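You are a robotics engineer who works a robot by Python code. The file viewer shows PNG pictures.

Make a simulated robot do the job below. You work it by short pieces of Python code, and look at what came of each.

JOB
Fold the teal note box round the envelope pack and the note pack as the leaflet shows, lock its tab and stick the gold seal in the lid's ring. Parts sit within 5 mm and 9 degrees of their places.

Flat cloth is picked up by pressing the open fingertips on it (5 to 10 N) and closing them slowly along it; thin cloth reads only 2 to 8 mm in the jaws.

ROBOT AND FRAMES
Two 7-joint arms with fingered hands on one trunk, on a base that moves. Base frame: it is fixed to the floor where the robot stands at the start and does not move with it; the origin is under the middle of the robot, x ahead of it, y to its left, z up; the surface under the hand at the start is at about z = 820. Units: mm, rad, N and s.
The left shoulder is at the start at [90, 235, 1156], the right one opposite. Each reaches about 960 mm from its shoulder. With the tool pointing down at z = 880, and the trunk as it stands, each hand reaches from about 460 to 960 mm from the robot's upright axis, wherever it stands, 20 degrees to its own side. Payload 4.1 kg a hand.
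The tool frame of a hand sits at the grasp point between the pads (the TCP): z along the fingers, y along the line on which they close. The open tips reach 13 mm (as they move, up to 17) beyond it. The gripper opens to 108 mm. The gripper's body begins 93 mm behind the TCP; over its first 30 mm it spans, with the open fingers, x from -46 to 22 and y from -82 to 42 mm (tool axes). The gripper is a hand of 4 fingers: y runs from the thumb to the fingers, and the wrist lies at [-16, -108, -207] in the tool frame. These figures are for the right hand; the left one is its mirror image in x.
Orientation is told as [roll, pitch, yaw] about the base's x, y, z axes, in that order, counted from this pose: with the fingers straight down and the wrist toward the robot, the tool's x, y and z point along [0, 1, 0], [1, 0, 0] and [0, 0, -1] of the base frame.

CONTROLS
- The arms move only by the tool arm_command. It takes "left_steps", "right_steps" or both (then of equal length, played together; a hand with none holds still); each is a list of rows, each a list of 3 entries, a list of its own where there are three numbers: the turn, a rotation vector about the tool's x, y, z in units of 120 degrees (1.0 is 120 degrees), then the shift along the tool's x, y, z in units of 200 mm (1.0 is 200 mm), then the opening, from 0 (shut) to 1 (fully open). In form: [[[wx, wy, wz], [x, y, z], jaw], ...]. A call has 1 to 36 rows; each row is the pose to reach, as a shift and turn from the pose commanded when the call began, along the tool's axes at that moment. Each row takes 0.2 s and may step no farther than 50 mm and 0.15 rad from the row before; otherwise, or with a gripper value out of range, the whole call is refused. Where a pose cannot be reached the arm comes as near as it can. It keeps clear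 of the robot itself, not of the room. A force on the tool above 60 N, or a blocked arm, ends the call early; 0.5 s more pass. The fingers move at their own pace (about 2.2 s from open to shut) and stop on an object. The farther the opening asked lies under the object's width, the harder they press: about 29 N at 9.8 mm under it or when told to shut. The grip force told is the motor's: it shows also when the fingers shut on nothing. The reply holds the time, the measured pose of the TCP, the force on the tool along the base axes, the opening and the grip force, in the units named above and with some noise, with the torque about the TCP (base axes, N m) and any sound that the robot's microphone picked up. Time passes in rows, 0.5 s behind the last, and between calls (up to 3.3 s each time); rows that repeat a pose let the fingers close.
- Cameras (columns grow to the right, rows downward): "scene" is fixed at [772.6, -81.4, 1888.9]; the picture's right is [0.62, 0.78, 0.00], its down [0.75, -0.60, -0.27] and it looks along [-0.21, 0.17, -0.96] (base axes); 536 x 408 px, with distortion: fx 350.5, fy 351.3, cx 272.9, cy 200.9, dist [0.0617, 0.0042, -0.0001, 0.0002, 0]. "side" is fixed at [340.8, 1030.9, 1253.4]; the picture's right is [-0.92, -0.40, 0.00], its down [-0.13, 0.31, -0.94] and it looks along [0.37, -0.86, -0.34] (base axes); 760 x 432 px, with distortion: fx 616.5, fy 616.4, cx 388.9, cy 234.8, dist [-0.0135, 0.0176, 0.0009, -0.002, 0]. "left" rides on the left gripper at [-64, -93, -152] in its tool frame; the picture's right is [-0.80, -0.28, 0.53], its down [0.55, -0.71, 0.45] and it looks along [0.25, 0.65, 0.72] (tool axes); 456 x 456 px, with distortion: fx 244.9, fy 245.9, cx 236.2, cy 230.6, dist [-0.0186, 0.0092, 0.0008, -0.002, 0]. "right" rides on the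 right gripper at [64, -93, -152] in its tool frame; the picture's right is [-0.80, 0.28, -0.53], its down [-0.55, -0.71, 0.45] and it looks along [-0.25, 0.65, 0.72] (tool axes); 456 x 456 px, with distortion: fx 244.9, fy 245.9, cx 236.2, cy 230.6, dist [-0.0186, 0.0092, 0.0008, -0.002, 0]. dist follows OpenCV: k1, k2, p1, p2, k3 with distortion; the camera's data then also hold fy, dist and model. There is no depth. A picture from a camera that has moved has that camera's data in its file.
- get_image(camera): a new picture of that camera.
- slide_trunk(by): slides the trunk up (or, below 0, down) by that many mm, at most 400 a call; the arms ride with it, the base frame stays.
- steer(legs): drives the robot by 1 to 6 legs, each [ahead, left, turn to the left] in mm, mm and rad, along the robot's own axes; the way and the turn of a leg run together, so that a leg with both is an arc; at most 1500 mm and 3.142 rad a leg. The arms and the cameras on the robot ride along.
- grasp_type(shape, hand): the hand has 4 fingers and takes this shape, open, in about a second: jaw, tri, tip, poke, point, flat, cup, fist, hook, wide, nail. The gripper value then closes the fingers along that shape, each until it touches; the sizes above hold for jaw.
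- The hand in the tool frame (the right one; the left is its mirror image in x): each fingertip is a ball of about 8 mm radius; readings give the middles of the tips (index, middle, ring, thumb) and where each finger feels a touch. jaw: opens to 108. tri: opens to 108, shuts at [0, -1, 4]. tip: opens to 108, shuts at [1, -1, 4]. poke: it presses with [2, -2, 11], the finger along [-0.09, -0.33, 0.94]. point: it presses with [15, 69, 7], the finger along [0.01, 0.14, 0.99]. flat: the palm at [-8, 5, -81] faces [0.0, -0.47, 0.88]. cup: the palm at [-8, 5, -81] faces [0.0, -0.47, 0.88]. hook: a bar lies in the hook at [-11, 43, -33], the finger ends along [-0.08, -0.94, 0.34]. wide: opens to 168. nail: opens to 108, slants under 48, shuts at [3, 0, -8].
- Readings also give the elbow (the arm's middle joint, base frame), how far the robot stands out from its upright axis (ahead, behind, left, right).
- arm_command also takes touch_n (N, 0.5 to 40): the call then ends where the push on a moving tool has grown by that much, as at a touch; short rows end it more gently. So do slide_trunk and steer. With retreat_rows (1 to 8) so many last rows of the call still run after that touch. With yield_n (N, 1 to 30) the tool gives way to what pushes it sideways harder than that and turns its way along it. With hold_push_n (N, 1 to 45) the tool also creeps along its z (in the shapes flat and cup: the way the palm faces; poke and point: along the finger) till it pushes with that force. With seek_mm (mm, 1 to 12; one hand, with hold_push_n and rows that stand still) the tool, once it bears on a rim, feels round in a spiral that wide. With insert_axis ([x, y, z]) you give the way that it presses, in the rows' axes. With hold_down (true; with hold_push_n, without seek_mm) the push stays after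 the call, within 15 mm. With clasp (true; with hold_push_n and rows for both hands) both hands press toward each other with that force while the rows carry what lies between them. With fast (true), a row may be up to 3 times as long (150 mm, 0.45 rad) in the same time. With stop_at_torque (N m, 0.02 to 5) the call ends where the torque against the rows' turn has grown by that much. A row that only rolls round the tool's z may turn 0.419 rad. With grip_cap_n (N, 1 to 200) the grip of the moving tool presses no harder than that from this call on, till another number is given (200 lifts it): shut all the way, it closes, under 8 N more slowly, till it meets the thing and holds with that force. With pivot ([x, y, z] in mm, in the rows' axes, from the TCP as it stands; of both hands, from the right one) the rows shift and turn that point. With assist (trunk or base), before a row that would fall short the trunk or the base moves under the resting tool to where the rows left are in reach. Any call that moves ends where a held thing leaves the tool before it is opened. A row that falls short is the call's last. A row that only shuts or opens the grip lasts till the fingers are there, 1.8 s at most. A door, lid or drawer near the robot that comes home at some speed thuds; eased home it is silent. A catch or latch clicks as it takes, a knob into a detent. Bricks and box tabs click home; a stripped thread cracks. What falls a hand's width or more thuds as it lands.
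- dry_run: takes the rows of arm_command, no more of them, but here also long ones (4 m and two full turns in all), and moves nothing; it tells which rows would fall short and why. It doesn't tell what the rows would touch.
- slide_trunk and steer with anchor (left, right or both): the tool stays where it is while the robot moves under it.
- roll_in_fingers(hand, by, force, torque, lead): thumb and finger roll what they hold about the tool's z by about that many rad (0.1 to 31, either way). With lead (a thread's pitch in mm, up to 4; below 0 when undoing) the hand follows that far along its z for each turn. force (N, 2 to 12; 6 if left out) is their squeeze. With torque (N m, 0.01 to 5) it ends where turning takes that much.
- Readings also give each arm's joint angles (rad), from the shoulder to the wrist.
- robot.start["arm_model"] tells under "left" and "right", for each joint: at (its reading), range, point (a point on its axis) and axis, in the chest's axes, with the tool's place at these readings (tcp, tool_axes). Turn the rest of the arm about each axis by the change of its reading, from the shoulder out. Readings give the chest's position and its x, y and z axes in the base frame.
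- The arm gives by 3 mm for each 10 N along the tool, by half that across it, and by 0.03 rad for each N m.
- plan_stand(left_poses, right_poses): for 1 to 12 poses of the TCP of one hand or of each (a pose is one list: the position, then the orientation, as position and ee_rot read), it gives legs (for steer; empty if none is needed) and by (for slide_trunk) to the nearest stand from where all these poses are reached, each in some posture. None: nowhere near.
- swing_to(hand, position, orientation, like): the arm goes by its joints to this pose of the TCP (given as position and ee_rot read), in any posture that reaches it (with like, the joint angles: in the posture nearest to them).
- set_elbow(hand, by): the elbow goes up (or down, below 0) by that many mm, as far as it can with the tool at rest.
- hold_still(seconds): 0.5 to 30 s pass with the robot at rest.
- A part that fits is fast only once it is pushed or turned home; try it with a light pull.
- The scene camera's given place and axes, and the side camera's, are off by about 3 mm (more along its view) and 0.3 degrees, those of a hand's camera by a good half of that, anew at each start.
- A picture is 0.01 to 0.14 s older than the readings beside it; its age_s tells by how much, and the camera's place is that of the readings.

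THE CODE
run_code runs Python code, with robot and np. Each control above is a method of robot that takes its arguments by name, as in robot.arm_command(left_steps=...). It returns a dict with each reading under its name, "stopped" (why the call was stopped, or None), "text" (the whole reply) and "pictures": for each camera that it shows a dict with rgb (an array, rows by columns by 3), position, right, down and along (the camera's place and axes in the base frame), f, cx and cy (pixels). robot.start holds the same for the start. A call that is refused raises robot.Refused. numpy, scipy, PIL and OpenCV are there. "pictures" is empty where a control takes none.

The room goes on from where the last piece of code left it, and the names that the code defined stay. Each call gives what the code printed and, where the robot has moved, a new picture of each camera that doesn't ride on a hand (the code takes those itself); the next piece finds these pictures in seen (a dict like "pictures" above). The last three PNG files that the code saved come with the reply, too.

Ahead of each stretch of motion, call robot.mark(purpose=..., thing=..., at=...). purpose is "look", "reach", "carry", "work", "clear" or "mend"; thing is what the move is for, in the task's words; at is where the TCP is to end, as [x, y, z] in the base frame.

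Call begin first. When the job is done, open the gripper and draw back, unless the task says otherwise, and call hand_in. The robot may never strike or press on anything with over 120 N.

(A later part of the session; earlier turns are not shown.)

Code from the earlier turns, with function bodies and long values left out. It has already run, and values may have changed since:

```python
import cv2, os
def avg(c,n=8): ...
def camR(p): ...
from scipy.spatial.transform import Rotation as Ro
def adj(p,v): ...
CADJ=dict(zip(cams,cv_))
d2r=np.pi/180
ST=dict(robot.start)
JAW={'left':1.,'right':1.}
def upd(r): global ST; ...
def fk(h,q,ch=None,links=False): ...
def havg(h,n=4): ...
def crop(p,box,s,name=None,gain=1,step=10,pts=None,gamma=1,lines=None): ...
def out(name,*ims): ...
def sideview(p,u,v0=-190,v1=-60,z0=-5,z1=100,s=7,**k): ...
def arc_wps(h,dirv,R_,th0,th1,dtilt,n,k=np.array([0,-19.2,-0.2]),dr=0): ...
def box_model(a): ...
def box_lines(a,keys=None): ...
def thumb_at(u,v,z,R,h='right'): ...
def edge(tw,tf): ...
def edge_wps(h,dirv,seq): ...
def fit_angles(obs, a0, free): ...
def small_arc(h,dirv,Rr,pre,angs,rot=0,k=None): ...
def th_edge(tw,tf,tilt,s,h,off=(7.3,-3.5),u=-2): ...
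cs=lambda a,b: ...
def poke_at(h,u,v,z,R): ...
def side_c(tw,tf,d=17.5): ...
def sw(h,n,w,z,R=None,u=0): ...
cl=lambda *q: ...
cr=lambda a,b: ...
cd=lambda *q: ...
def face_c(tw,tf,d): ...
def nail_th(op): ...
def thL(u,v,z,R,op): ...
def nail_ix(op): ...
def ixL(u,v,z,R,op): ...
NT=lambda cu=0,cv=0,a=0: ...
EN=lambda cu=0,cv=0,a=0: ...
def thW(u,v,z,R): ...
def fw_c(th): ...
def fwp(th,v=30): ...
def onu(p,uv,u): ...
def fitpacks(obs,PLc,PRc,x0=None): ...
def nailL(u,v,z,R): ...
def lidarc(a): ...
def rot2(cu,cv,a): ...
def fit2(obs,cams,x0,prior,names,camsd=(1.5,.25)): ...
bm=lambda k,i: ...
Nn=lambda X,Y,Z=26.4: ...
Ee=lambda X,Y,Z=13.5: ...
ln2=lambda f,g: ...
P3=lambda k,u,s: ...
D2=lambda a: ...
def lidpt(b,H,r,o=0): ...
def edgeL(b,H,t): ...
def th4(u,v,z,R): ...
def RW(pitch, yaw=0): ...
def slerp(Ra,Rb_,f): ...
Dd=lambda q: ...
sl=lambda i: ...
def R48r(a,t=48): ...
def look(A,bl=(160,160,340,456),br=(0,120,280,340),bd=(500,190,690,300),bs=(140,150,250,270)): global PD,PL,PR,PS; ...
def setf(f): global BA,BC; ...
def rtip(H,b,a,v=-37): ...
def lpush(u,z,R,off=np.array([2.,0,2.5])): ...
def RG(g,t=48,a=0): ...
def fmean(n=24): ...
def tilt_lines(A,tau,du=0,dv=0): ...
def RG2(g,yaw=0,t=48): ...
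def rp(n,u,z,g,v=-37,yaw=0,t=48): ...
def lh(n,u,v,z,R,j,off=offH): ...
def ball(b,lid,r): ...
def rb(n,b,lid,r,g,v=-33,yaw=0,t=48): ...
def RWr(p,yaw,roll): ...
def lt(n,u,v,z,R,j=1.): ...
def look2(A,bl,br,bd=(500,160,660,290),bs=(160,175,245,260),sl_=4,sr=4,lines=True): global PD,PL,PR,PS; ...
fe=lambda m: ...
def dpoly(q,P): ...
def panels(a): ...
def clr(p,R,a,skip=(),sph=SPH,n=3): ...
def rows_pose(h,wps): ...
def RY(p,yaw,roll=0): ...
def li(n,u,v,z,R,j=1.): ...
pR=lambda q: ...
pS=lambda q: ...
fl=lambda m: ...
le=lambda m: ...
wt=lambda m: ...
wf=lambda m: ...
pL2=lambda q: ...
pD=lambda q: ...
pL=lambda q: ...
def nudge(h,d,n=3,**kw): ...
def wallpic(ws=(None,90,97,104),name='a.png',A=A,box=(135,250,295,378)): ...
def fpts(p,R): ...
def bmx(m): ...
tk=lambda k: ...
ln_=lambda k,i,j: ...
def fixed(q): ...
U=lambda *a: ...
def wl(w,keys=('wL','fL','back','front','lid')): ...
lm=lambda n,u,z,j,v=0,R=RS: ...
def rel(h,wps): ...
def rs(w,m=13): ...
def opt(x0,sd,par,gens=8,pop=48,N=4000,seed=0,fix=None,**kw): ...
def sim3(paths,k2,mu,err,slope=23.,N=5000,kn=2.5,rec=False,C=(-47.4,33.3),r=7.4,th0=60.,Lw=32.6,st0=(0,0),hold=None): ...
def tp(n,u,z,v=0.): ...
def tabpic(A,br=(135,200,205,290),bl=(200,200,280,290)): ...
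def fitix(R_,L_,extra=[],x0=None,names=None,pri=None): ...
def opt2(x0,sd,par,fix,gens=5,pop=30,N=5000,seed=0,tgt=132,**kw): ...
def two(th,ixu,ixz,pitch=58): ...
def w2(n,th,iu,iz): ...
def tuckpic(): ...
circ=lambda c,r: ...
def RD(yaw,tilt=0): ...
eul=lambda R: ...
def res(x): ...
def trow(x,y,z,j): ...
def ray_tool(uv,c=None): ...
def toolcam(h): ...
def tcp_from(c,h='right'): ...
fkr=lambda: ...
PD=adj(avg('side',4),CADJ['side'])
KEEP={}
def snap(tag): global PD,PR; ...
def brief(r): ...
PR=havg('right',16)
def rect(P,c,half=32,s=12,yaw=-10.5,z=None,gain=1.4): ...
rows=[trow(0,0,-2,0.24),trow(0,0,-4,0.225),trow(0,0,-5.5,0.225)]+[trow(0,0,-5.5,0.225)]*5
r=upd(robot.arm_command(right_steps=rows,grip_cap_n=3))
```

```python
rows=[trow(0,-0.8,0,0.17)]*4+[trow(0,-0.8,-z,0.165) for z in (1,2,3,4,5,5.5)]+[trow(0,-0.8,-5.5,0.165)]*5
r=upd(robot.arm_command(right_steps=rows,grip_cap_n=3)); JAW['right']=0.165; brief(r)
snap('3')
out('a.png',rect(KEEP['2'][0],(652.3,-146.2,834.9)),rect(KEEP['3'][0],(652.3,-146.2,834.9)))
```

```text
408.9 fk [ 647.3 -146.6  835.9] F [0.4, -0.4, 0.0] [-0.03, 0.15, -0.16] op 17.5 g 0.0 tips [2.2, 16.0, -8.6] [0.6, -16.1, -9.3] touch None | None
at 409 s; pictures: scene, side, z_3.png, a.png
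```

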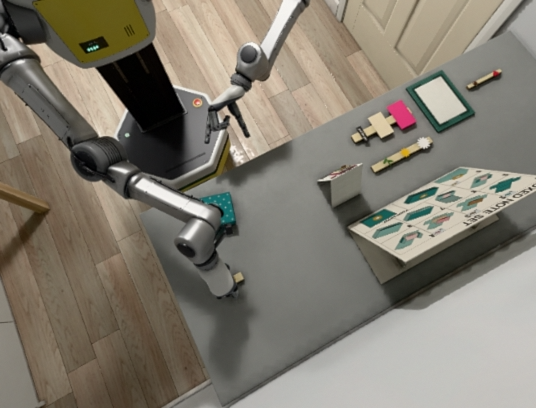

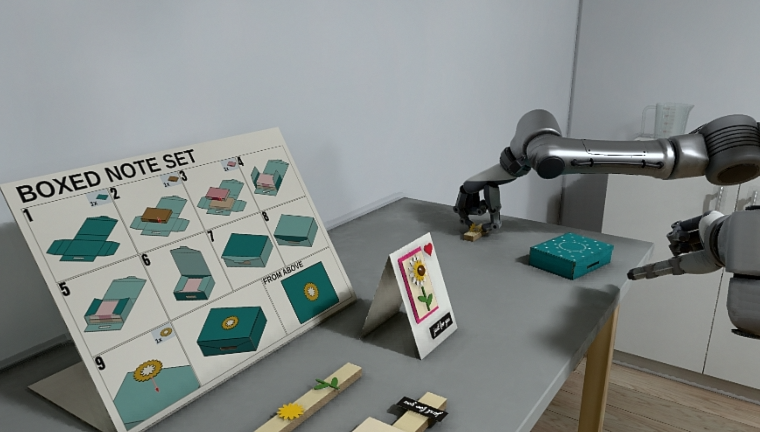

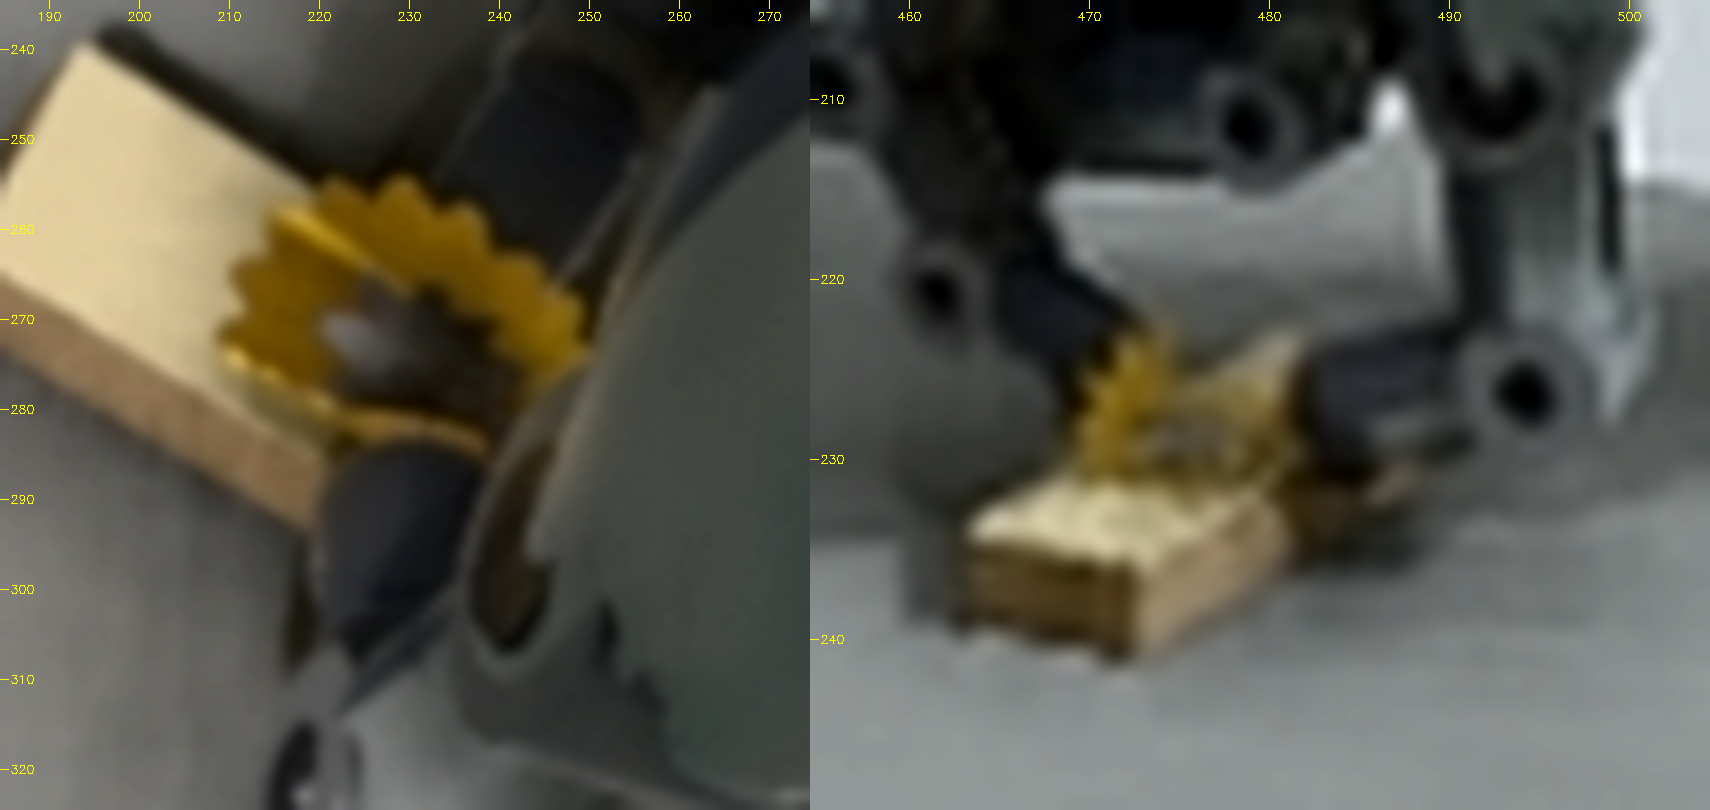

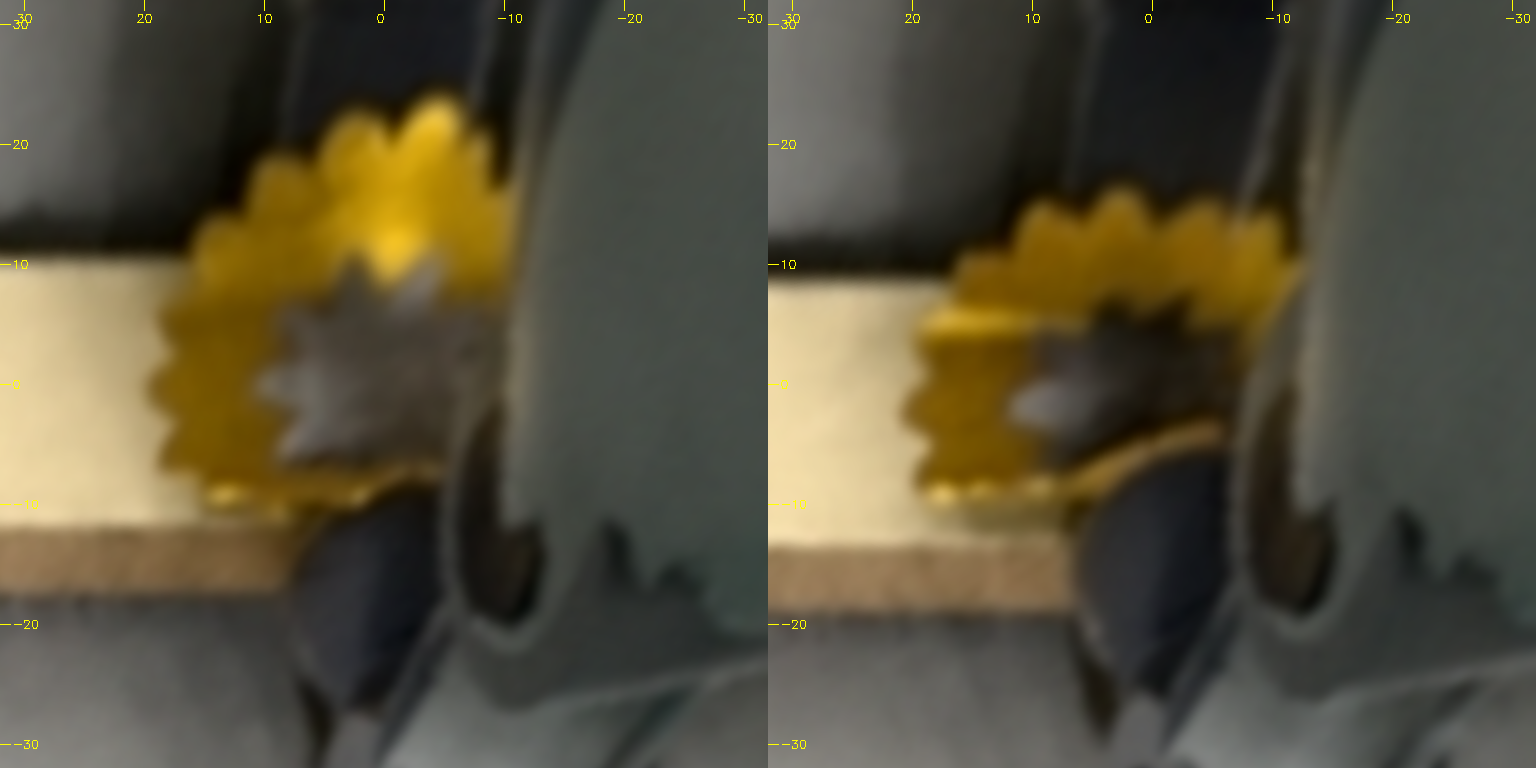

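```python
def Rx(a): return Ro.from_rotvec([a*d2r,0,0]).as_matrix()
def prow(phi,sh,j): return [[-phi/120,0,0],list(np.array(sh)/200),j]
T0=np.array([0.6,-16.1,-9.3]); T1=T0+np.array([0,-0.2,5.0])
rows=[]
ops=[17.8,21.2,24.6,28,31.4,31.4,31.4]
for k,op in enumerate(ops):
    f=min(1,(k+1)/6); phi=18*f
    T=T0+(T1-T0)*min(1,(k+1)/4)
    t=np.array([0.6,-(6.9+0.525*op),-9.2])
    rows.append(prow(phi,T-Rx(-phi)@t,op/108))
print(np.round([np.r_[np.array(r_[1])*200,r_[2]] for r_ in rows],2))
d=robot.dry_run(right_steps=rows); print(d['text'][:600])
```

```text
[[ 0.    0.55  0.29  0.16]
 [ 0.    2.69  0.46  0.2 ]
 [ 0.    4.76  0.44  0.23]
 [ 0.    6.74  0.21  0.26]
 [ 0.    8.67 -1.47  0.29]
 [ 0.    8.78 -2.78  0.29]
 [ 0.    8.78 -2.78  0.29]]
every row is in reach
right fingertips at the last pose, as now bent (base frame): [[673.0, -149.0, 847.0], [638.0, -154.0, 887.0], [629.0, -170.0, 895.0], [643.0, -145.0, 838.0]]
at 409 s; pictures: scene, side
```

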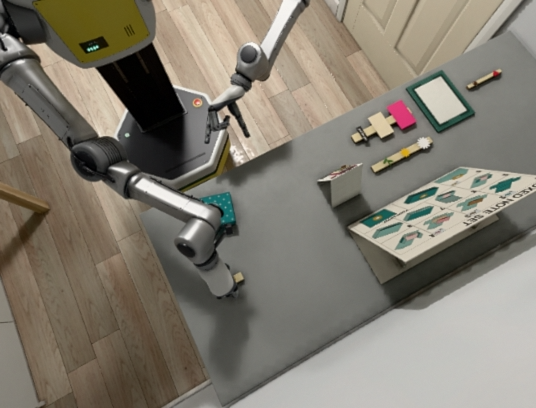

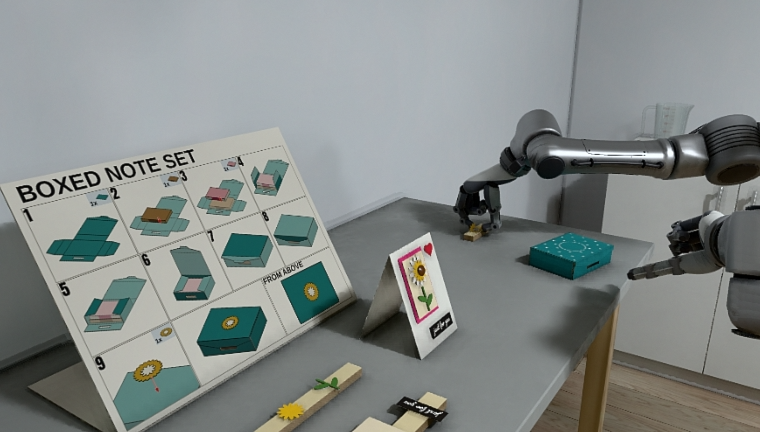

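```python
robot.mark(purpose='reach',thing='near edge of the gold seal',at=[661,-149,835])
r=upd(robot.arm_command(right_steps=rows,grip_cap_n=12)); JAW['right']=rows[-1][2]; brief(r)
snap('4')
out('a.png',rect(KEEP['3'][0],(652.3,-146.2,834.9)),rect(KEEP['4'][0],(652.3,-146.2,834.9)))
SU=np.array([np.cos(-10.5*d2r),np.sin(-10.5*d2r),0]); SV=np.array([-SU[1],SU[0],0]); S0=np.array([648.4,-145.5,834.0])
def uvh():
    p,R=fk('right',np.array(ST['right_joint angles']))[:2]
    o=[]
    for i in (0,3):
        q=p+R@np.array(ST['right_fingertips'][i])-S0; o.append(np.round([q@SU,q@SV,q[2]],1))
    return o
print(uvh(),ST['right_ee_rot'])
```

```text
411.2 fk [ 656.4 -147.3  838.4] F [-1.8, 0.2, 0.2] None op 32.1 g 0.1 tips [1.1, 23.8, -8.3] [-1.1, -24.4, -8.6] touch [None, None, None, [-0.8, -20.3, -2.0]] | None
[array([28.3,  0.7, 19.6]), array([-17.7,  -1.3,   5. ])] [-0.003, -0.312, -0.187]
at 411 s; pictures: scene, side, z_4.png, a.png
```

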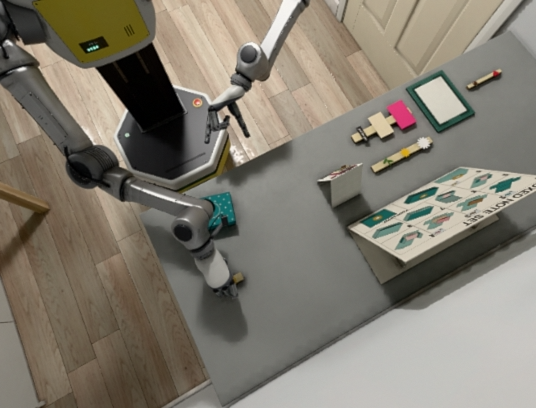

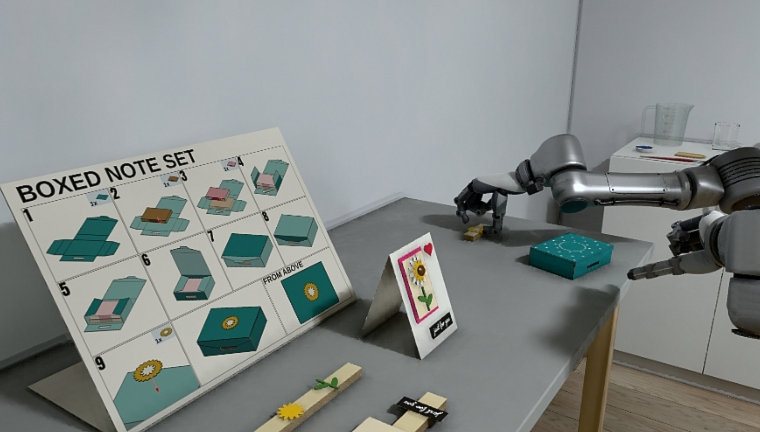

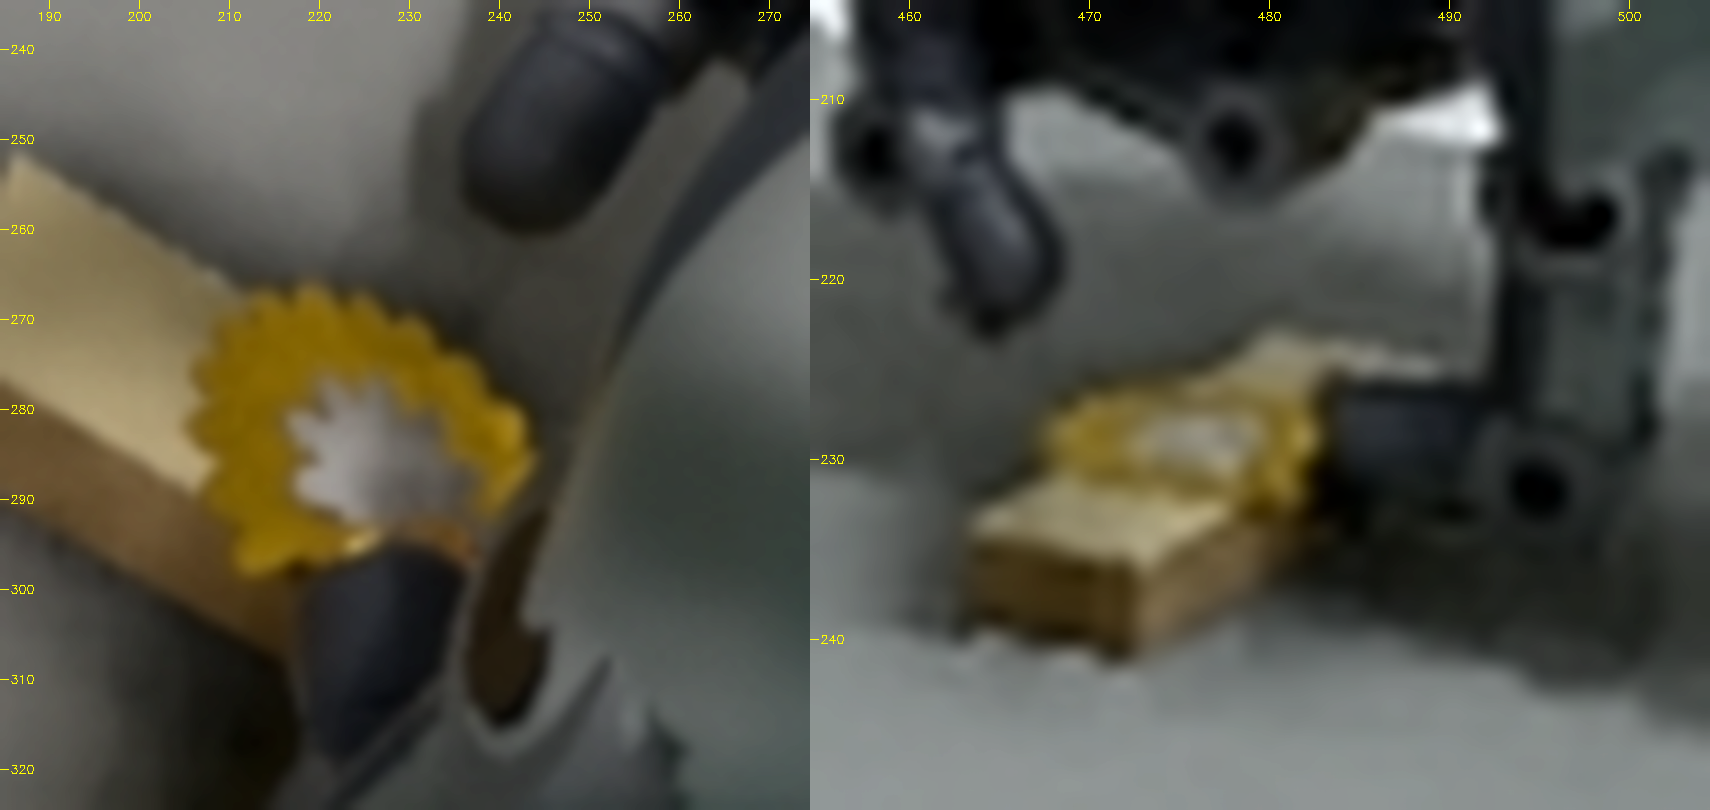

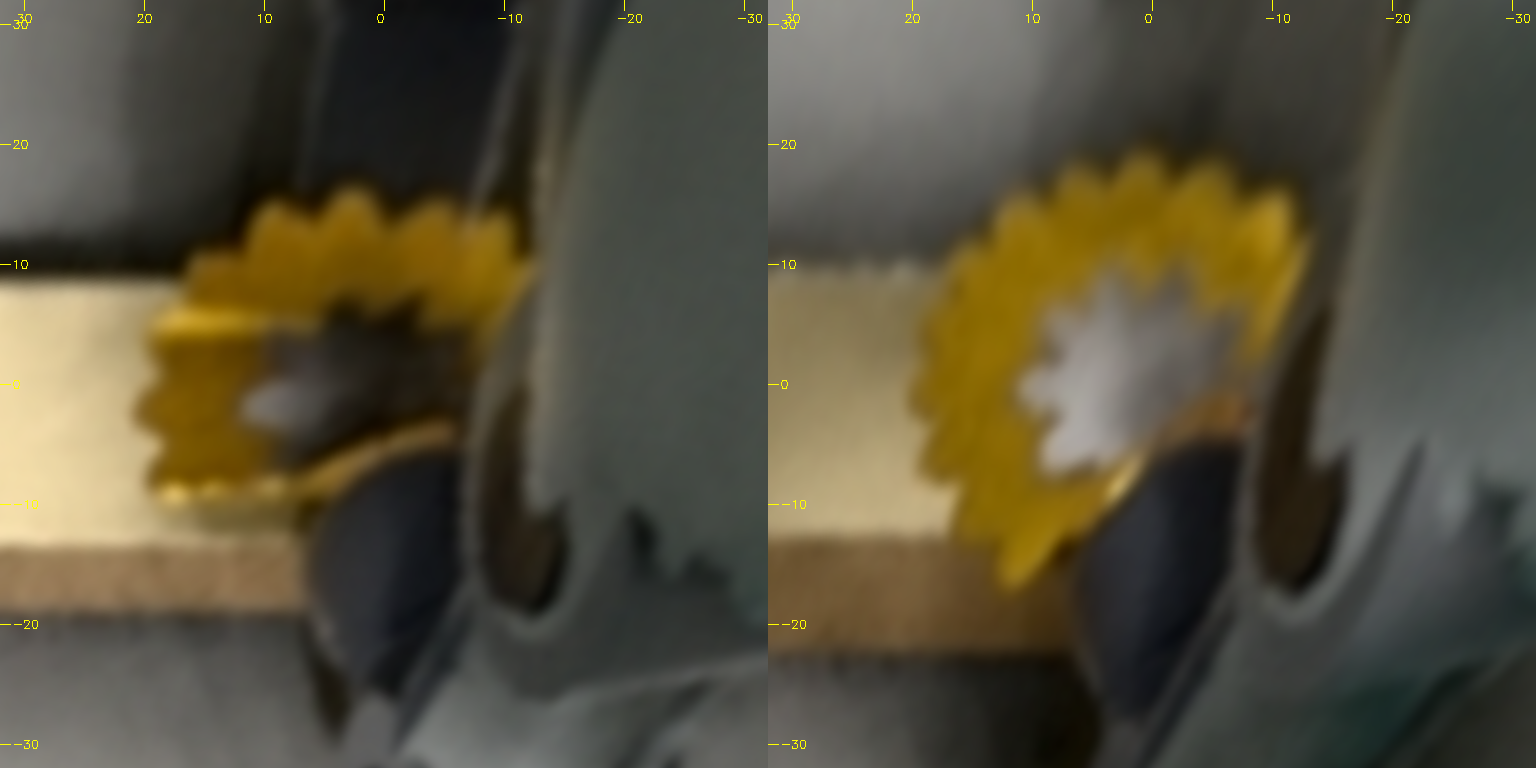

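```python
rows=[]
for k,op in enumerate([27,22,17,12,7,2,0,0,0,0]):
    f=min(1,(k+1)/4)
    rows.append(trow(-1.3*min(1,(k+1)/6),-0.53*(31.4-max(op,1.5))+0.37*f,-1.14*f,op/108))
r=upd(robot.arm_command(right_steps=rows,grip_cap_n=12)); JAW['right']=0; brief(r); print(uvh())
snap('5')
```

```text
413.8 fk [ 640.9 -145.7  835.6] F [-5.3, -0.8, 2.5] [-3.11, -0.82, 2.48] op 0.2 g 11.9 tips [4.9, 5.7, -7.9] [1.9, -7.5, -7.7] touch [[3.4, 0.8, -4.5], None, None, [-2.2, -3.6, -1.6]] | None
[array([-4.4,  3.4, 10.9]), array([-16.9,   0.4,   6.6])]
at 414 s; pictures: scene, side, z_5.png
```

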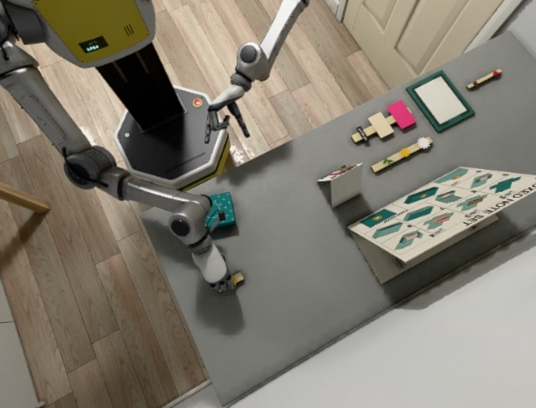

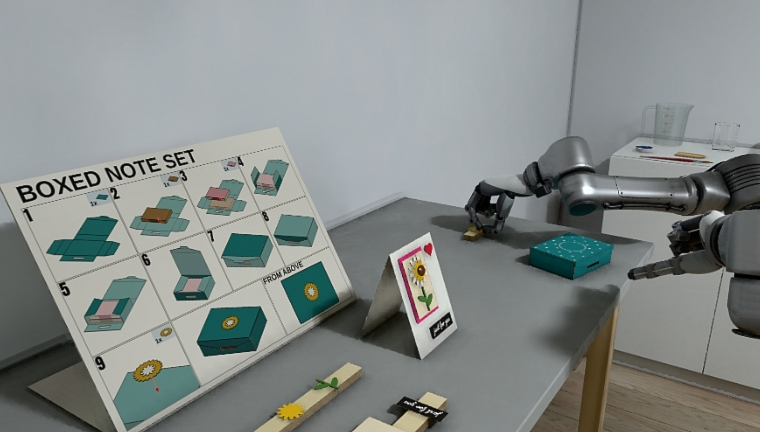

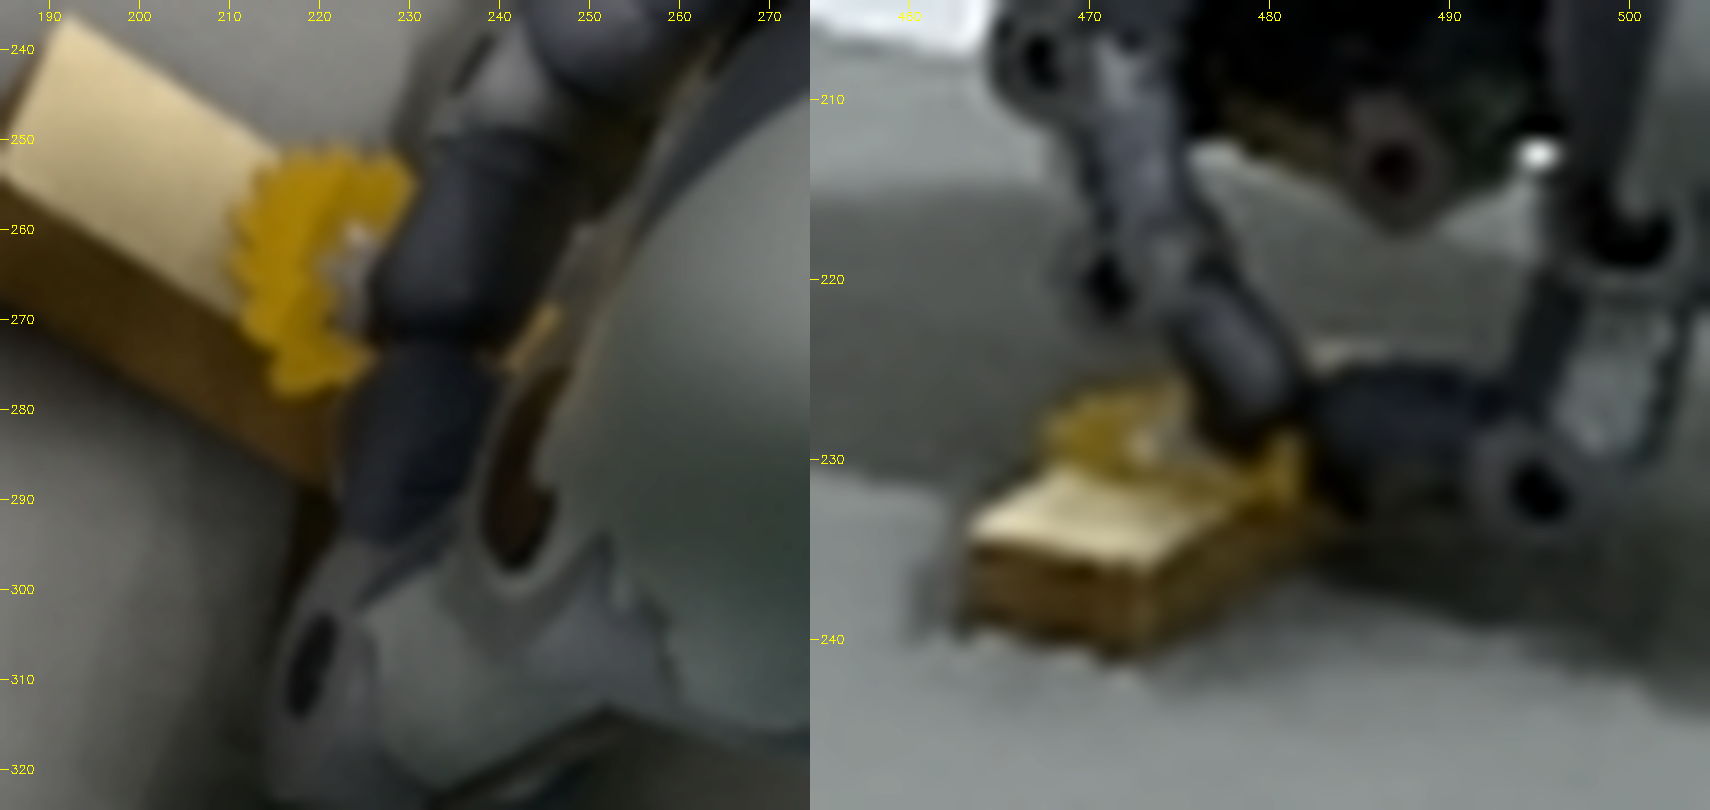

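```python
def wrow(a,up,j,v=0,phi=18):
    s,c=np.sin(phi*d2r),np.cos(phi*d2r)
    return trow(v,a*c+up*s,a*s-up*c,j)
robot.mark(purpose='work',thing='gold seal (peel it off its batten)',at=[648,-148,842])
rows=[wrow(a,u,0) for a,u in [(-0.5,1.5),(0,3),(0.8,4.5),(1.8,6),(3,7.5),(4,9)]]+[wrow(4,9,0)]*3
r=upd(robot.arm_command(right_steps=rows,grip_cap_n=12)); brief(r); print(uvh())
snap('6')
```

```text
416.0 fk [ 645.  -146.5  839.4] F [-6.1, 0.9, -5.5] [-6.16, 1.4, -5.18] op 0.2 g 12.3 tips [4.0, 3.4, -9.6] [2.1, -8.8, -7.5] touch [[3.6, -1.8, -9.9], None, None, [-1.3, -2.9, -1.8]] | None
[array([-2.9,  2.4, 15.6]), array([-13.9,   0.6,   9.9])]
at 416 s; pictures: scene, side, z_6.png
```

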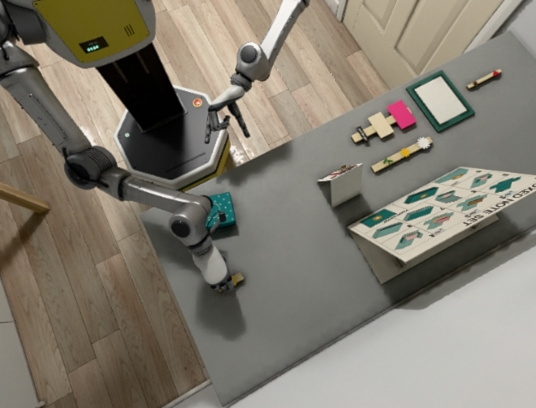

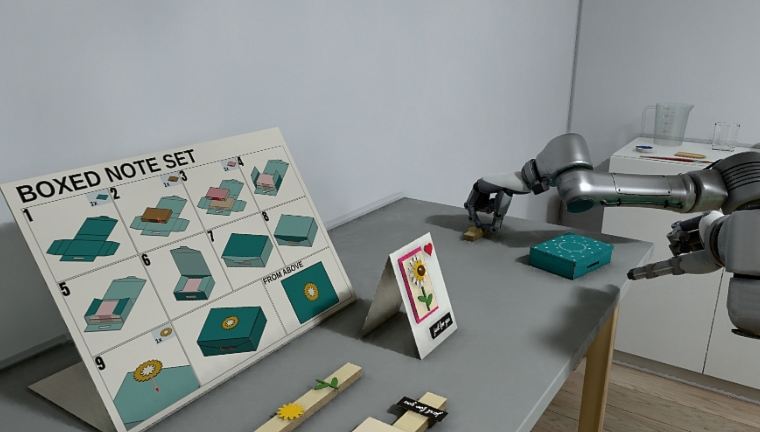

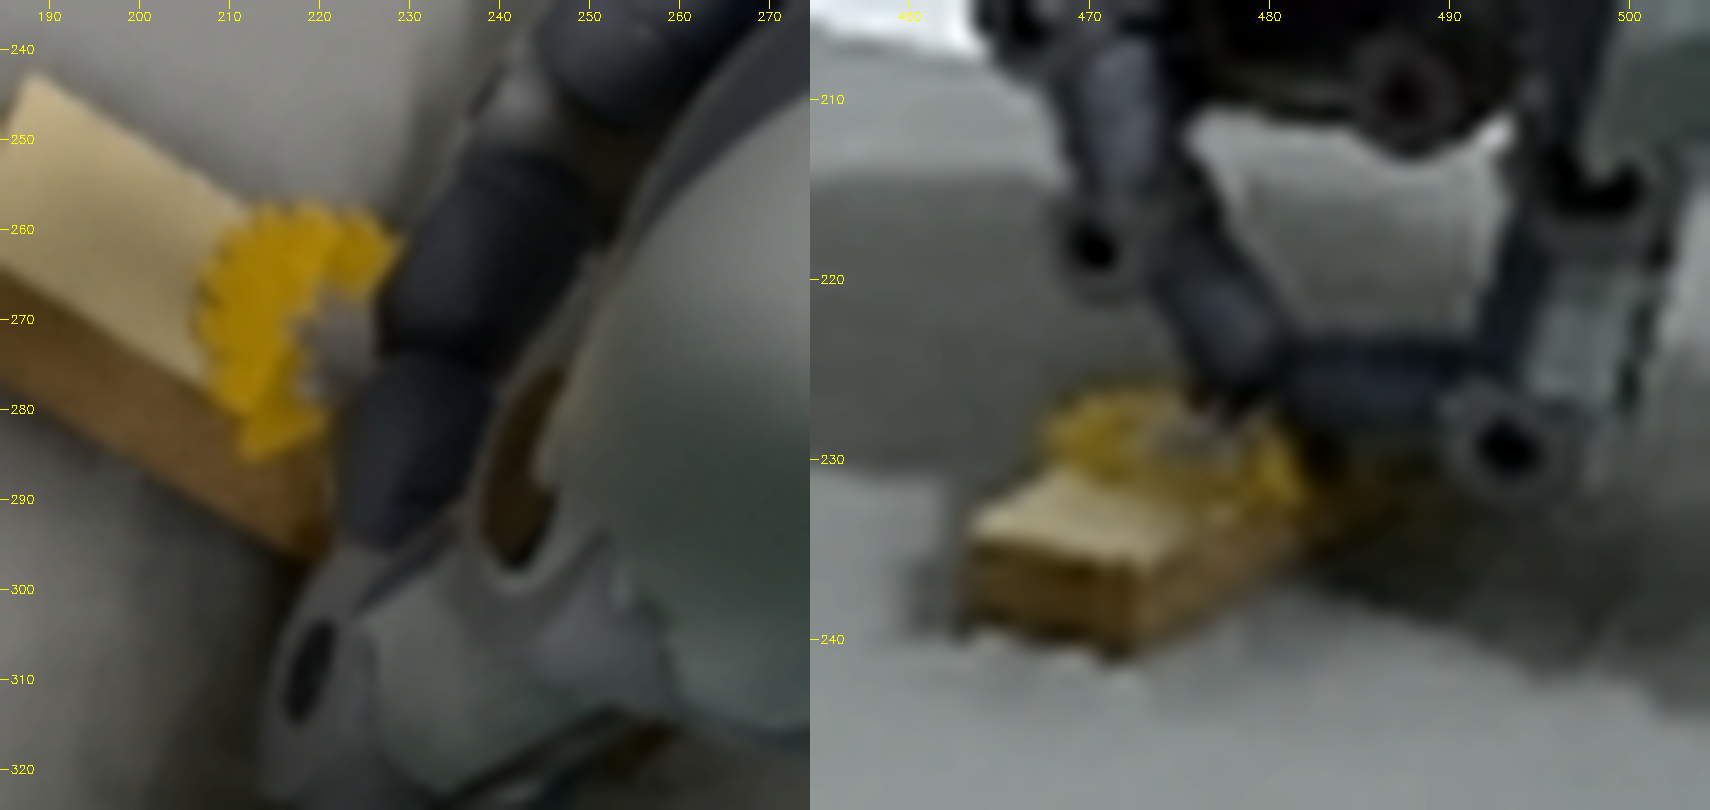

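```python
for k in range(2):
    r=upd(robot.hold_still(seconds=1.5)); brief(r); print(uvh(),r['right_torque'],r.get('sound'))
print([k for k in r.keys()])
PR=havg('right',12); PD=adj(avg('side',12),CADJ['side'])
out('a.png',crop(PR,(170,220,280,330),8,None,1.6,10),crop(PD,(455,205,505,250),18,None,1.6,10))
out('b.png',rect(KEEP['4'][0],(652.3,-146.2,834.9),half=48,s=8),rect(PR,(652.3,-146.2,834.9),half=48,s=8))
```

```text
417.5 fk [ 645.  -146.4  839.5] F [-7.3, 0.7, -6.0] [-6.67, 1.18, -5.95] op 0.2 g 11.9 tips [4.0, 3.4, -9.6] [2.1, -8.8, -7.5] touch [[3.7, -1.2, -9.8], None, None, [-2.4, -3.0, -1.3]] | None
[array([-2.9,  2.5, 15.6]), array([-13.9,   0.6,   9.9])] [0.0, 0.0, -0.02] None
419.0 fk [ 644.8 -146.4  839.6] F [-6.8, 1.1, -5.0] [-6.99, 1.28, -5.67] op 0.2 g 11.3 tips [3.4, 4.9, -7.5] [2.1, -8.8, -7.5] touch [[3.1, -1.1, -9.0], None, None, [-1.5, -2.2, -1.4]] | None
[array([-1. ,  1.8, 14.2]), array([-14. ,   0.6,  10. ])] [0.01, 0.02, -0.03] None
['stopped', 'text', 'time_s', 'left_position', 'left_ee_rot', 'left_ft_force', 'left_mean force', 'left_torque', 'left_opening', 'left_grip_force', 'left_shape', 'left_fingertips', 'left_joint angles', 'left_elbow', 'right_position', 'right_ee_rot', 'right_ft_force', 'right_mean force', 'right_torque', 'right_opening', 'right_grip_force', 'right_shape', 'right_fingertips', 'right_touch', 'right_joint angles', 'right_elbow', 'trunk travel left (down, up)', 'robot x, y, heading', 'stands out', 'chest position', 'chest axes', 'pictures']
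at 419 s; pictures: scene, side, a.png, b.png
```

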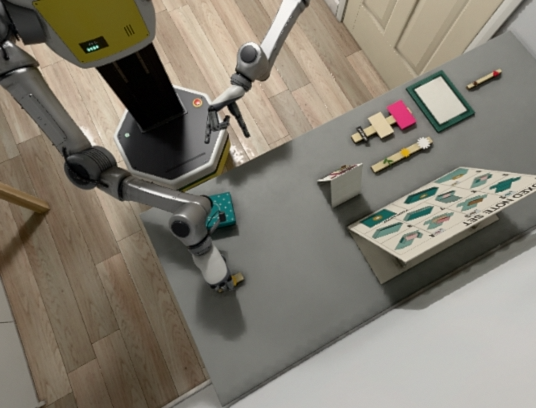

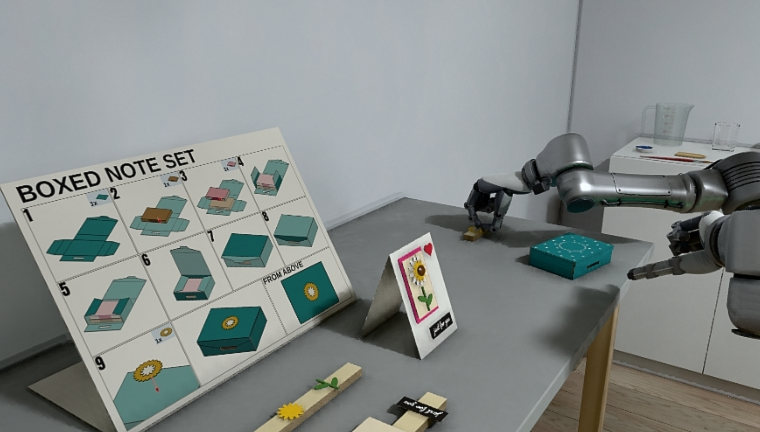

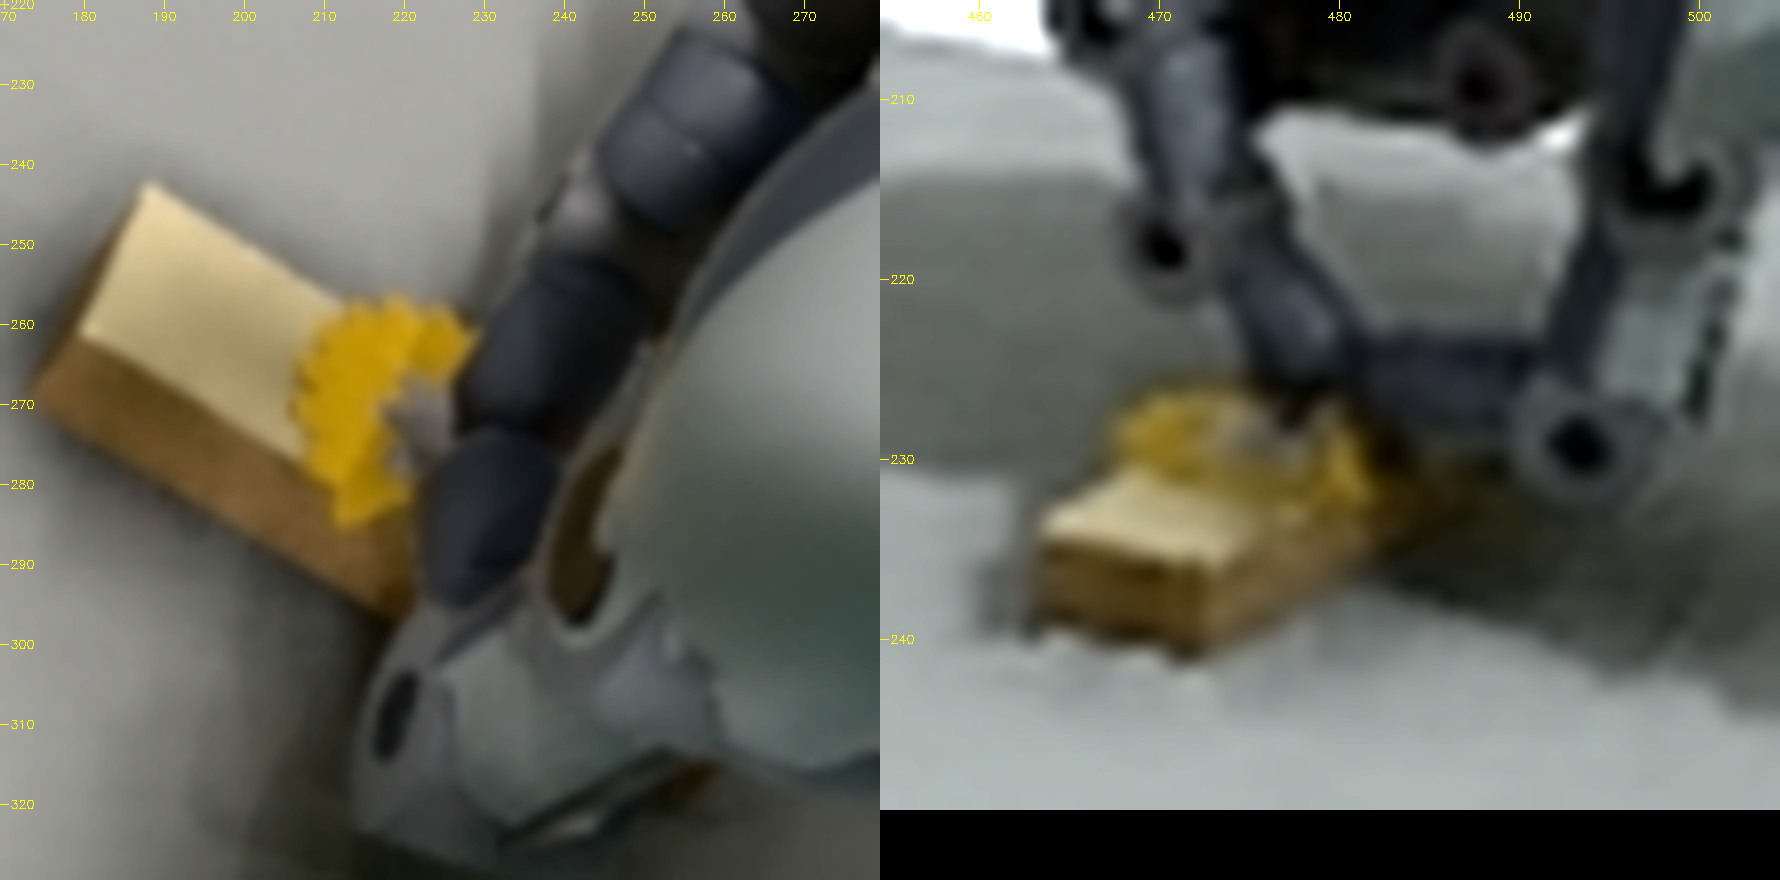

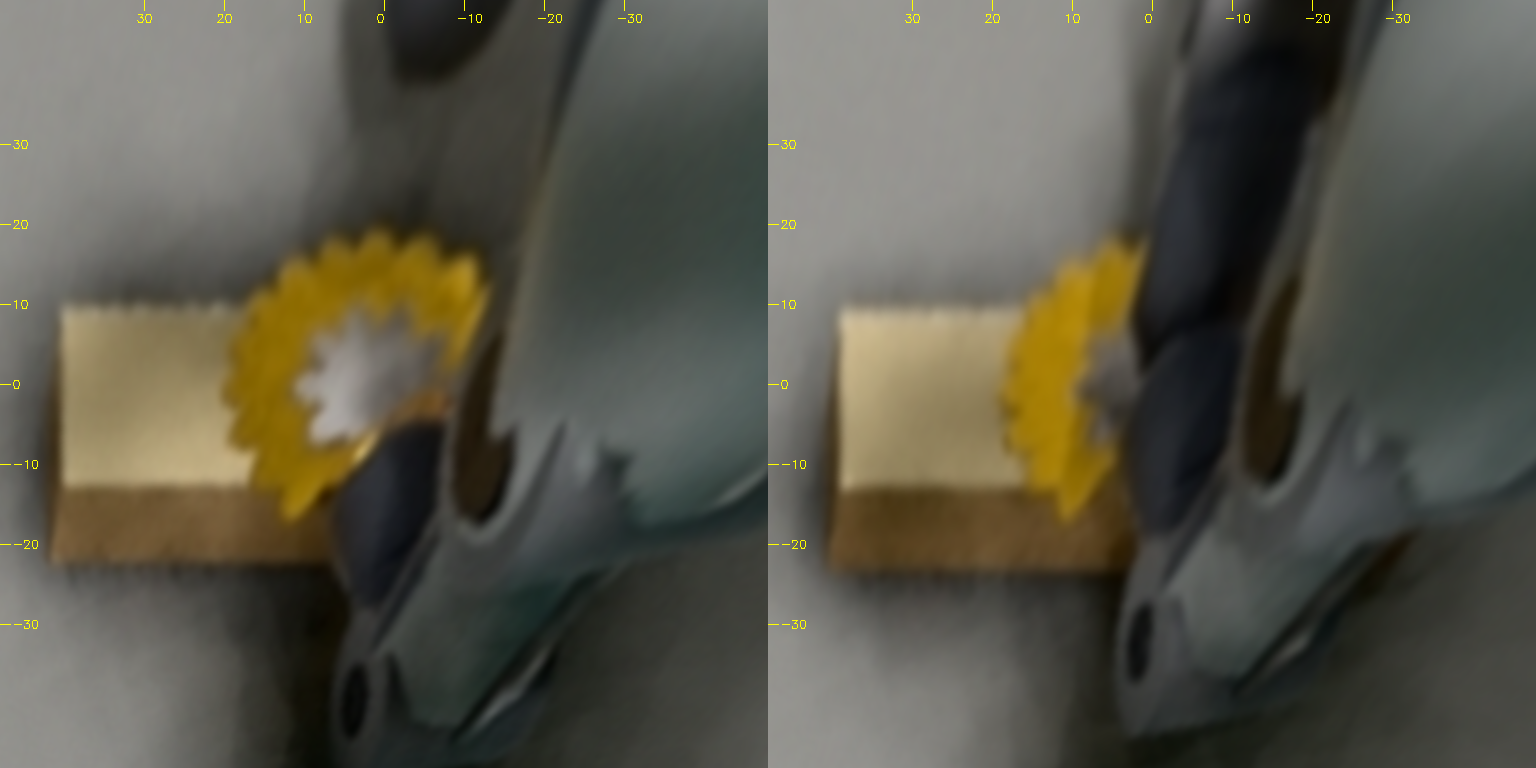

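```python
rows=[wrow(0,0,0)]*2+[wrow(0,u,0) for u in (0.8,1.6,2.4,3.2,4)]+[wrow(0,4,0)]*3
r=upd(robot.arm_command(right_steps=rows,grip_cap_n=24)); brief(r); print(uvh()); print(r['text'][-300:])
snap('7')
```

```text
421.1 fk [ 643.5 -146.5  840.6] F [-6.4, 1.5, -12.2] [-7.12, 1.91, -12.54] op 0.2 g 24.2 tips [3.9, 2.8, -7.5] [2.1, -8.8, -7.5] touch [[3.9, -2.8, -9.0], None, None, [-1.3, -2.7, -3.2]] | None
[array([-4.3,  2.1, 14.6]), array([-15.3,   0.3,  11.1])]
 about the tool's z of: [0.873, -1.396]
trunk travel left (down, up): [-651.0, 289.0]
robot x, y, heading: [-207.4, 21.8, -0.168]
stands out: [906.0, 289.0, 677.0, 306.0]
chest position: [-200.1, 22.8, 1143.9]
chest axes: [[0.9858, -0.1677, -0.0049], [0.1677, 0.9858, -0.0017], [0.0051, 0.0008, 1.0]]
at 421 s; pictures: scene, side, z_7.png
```

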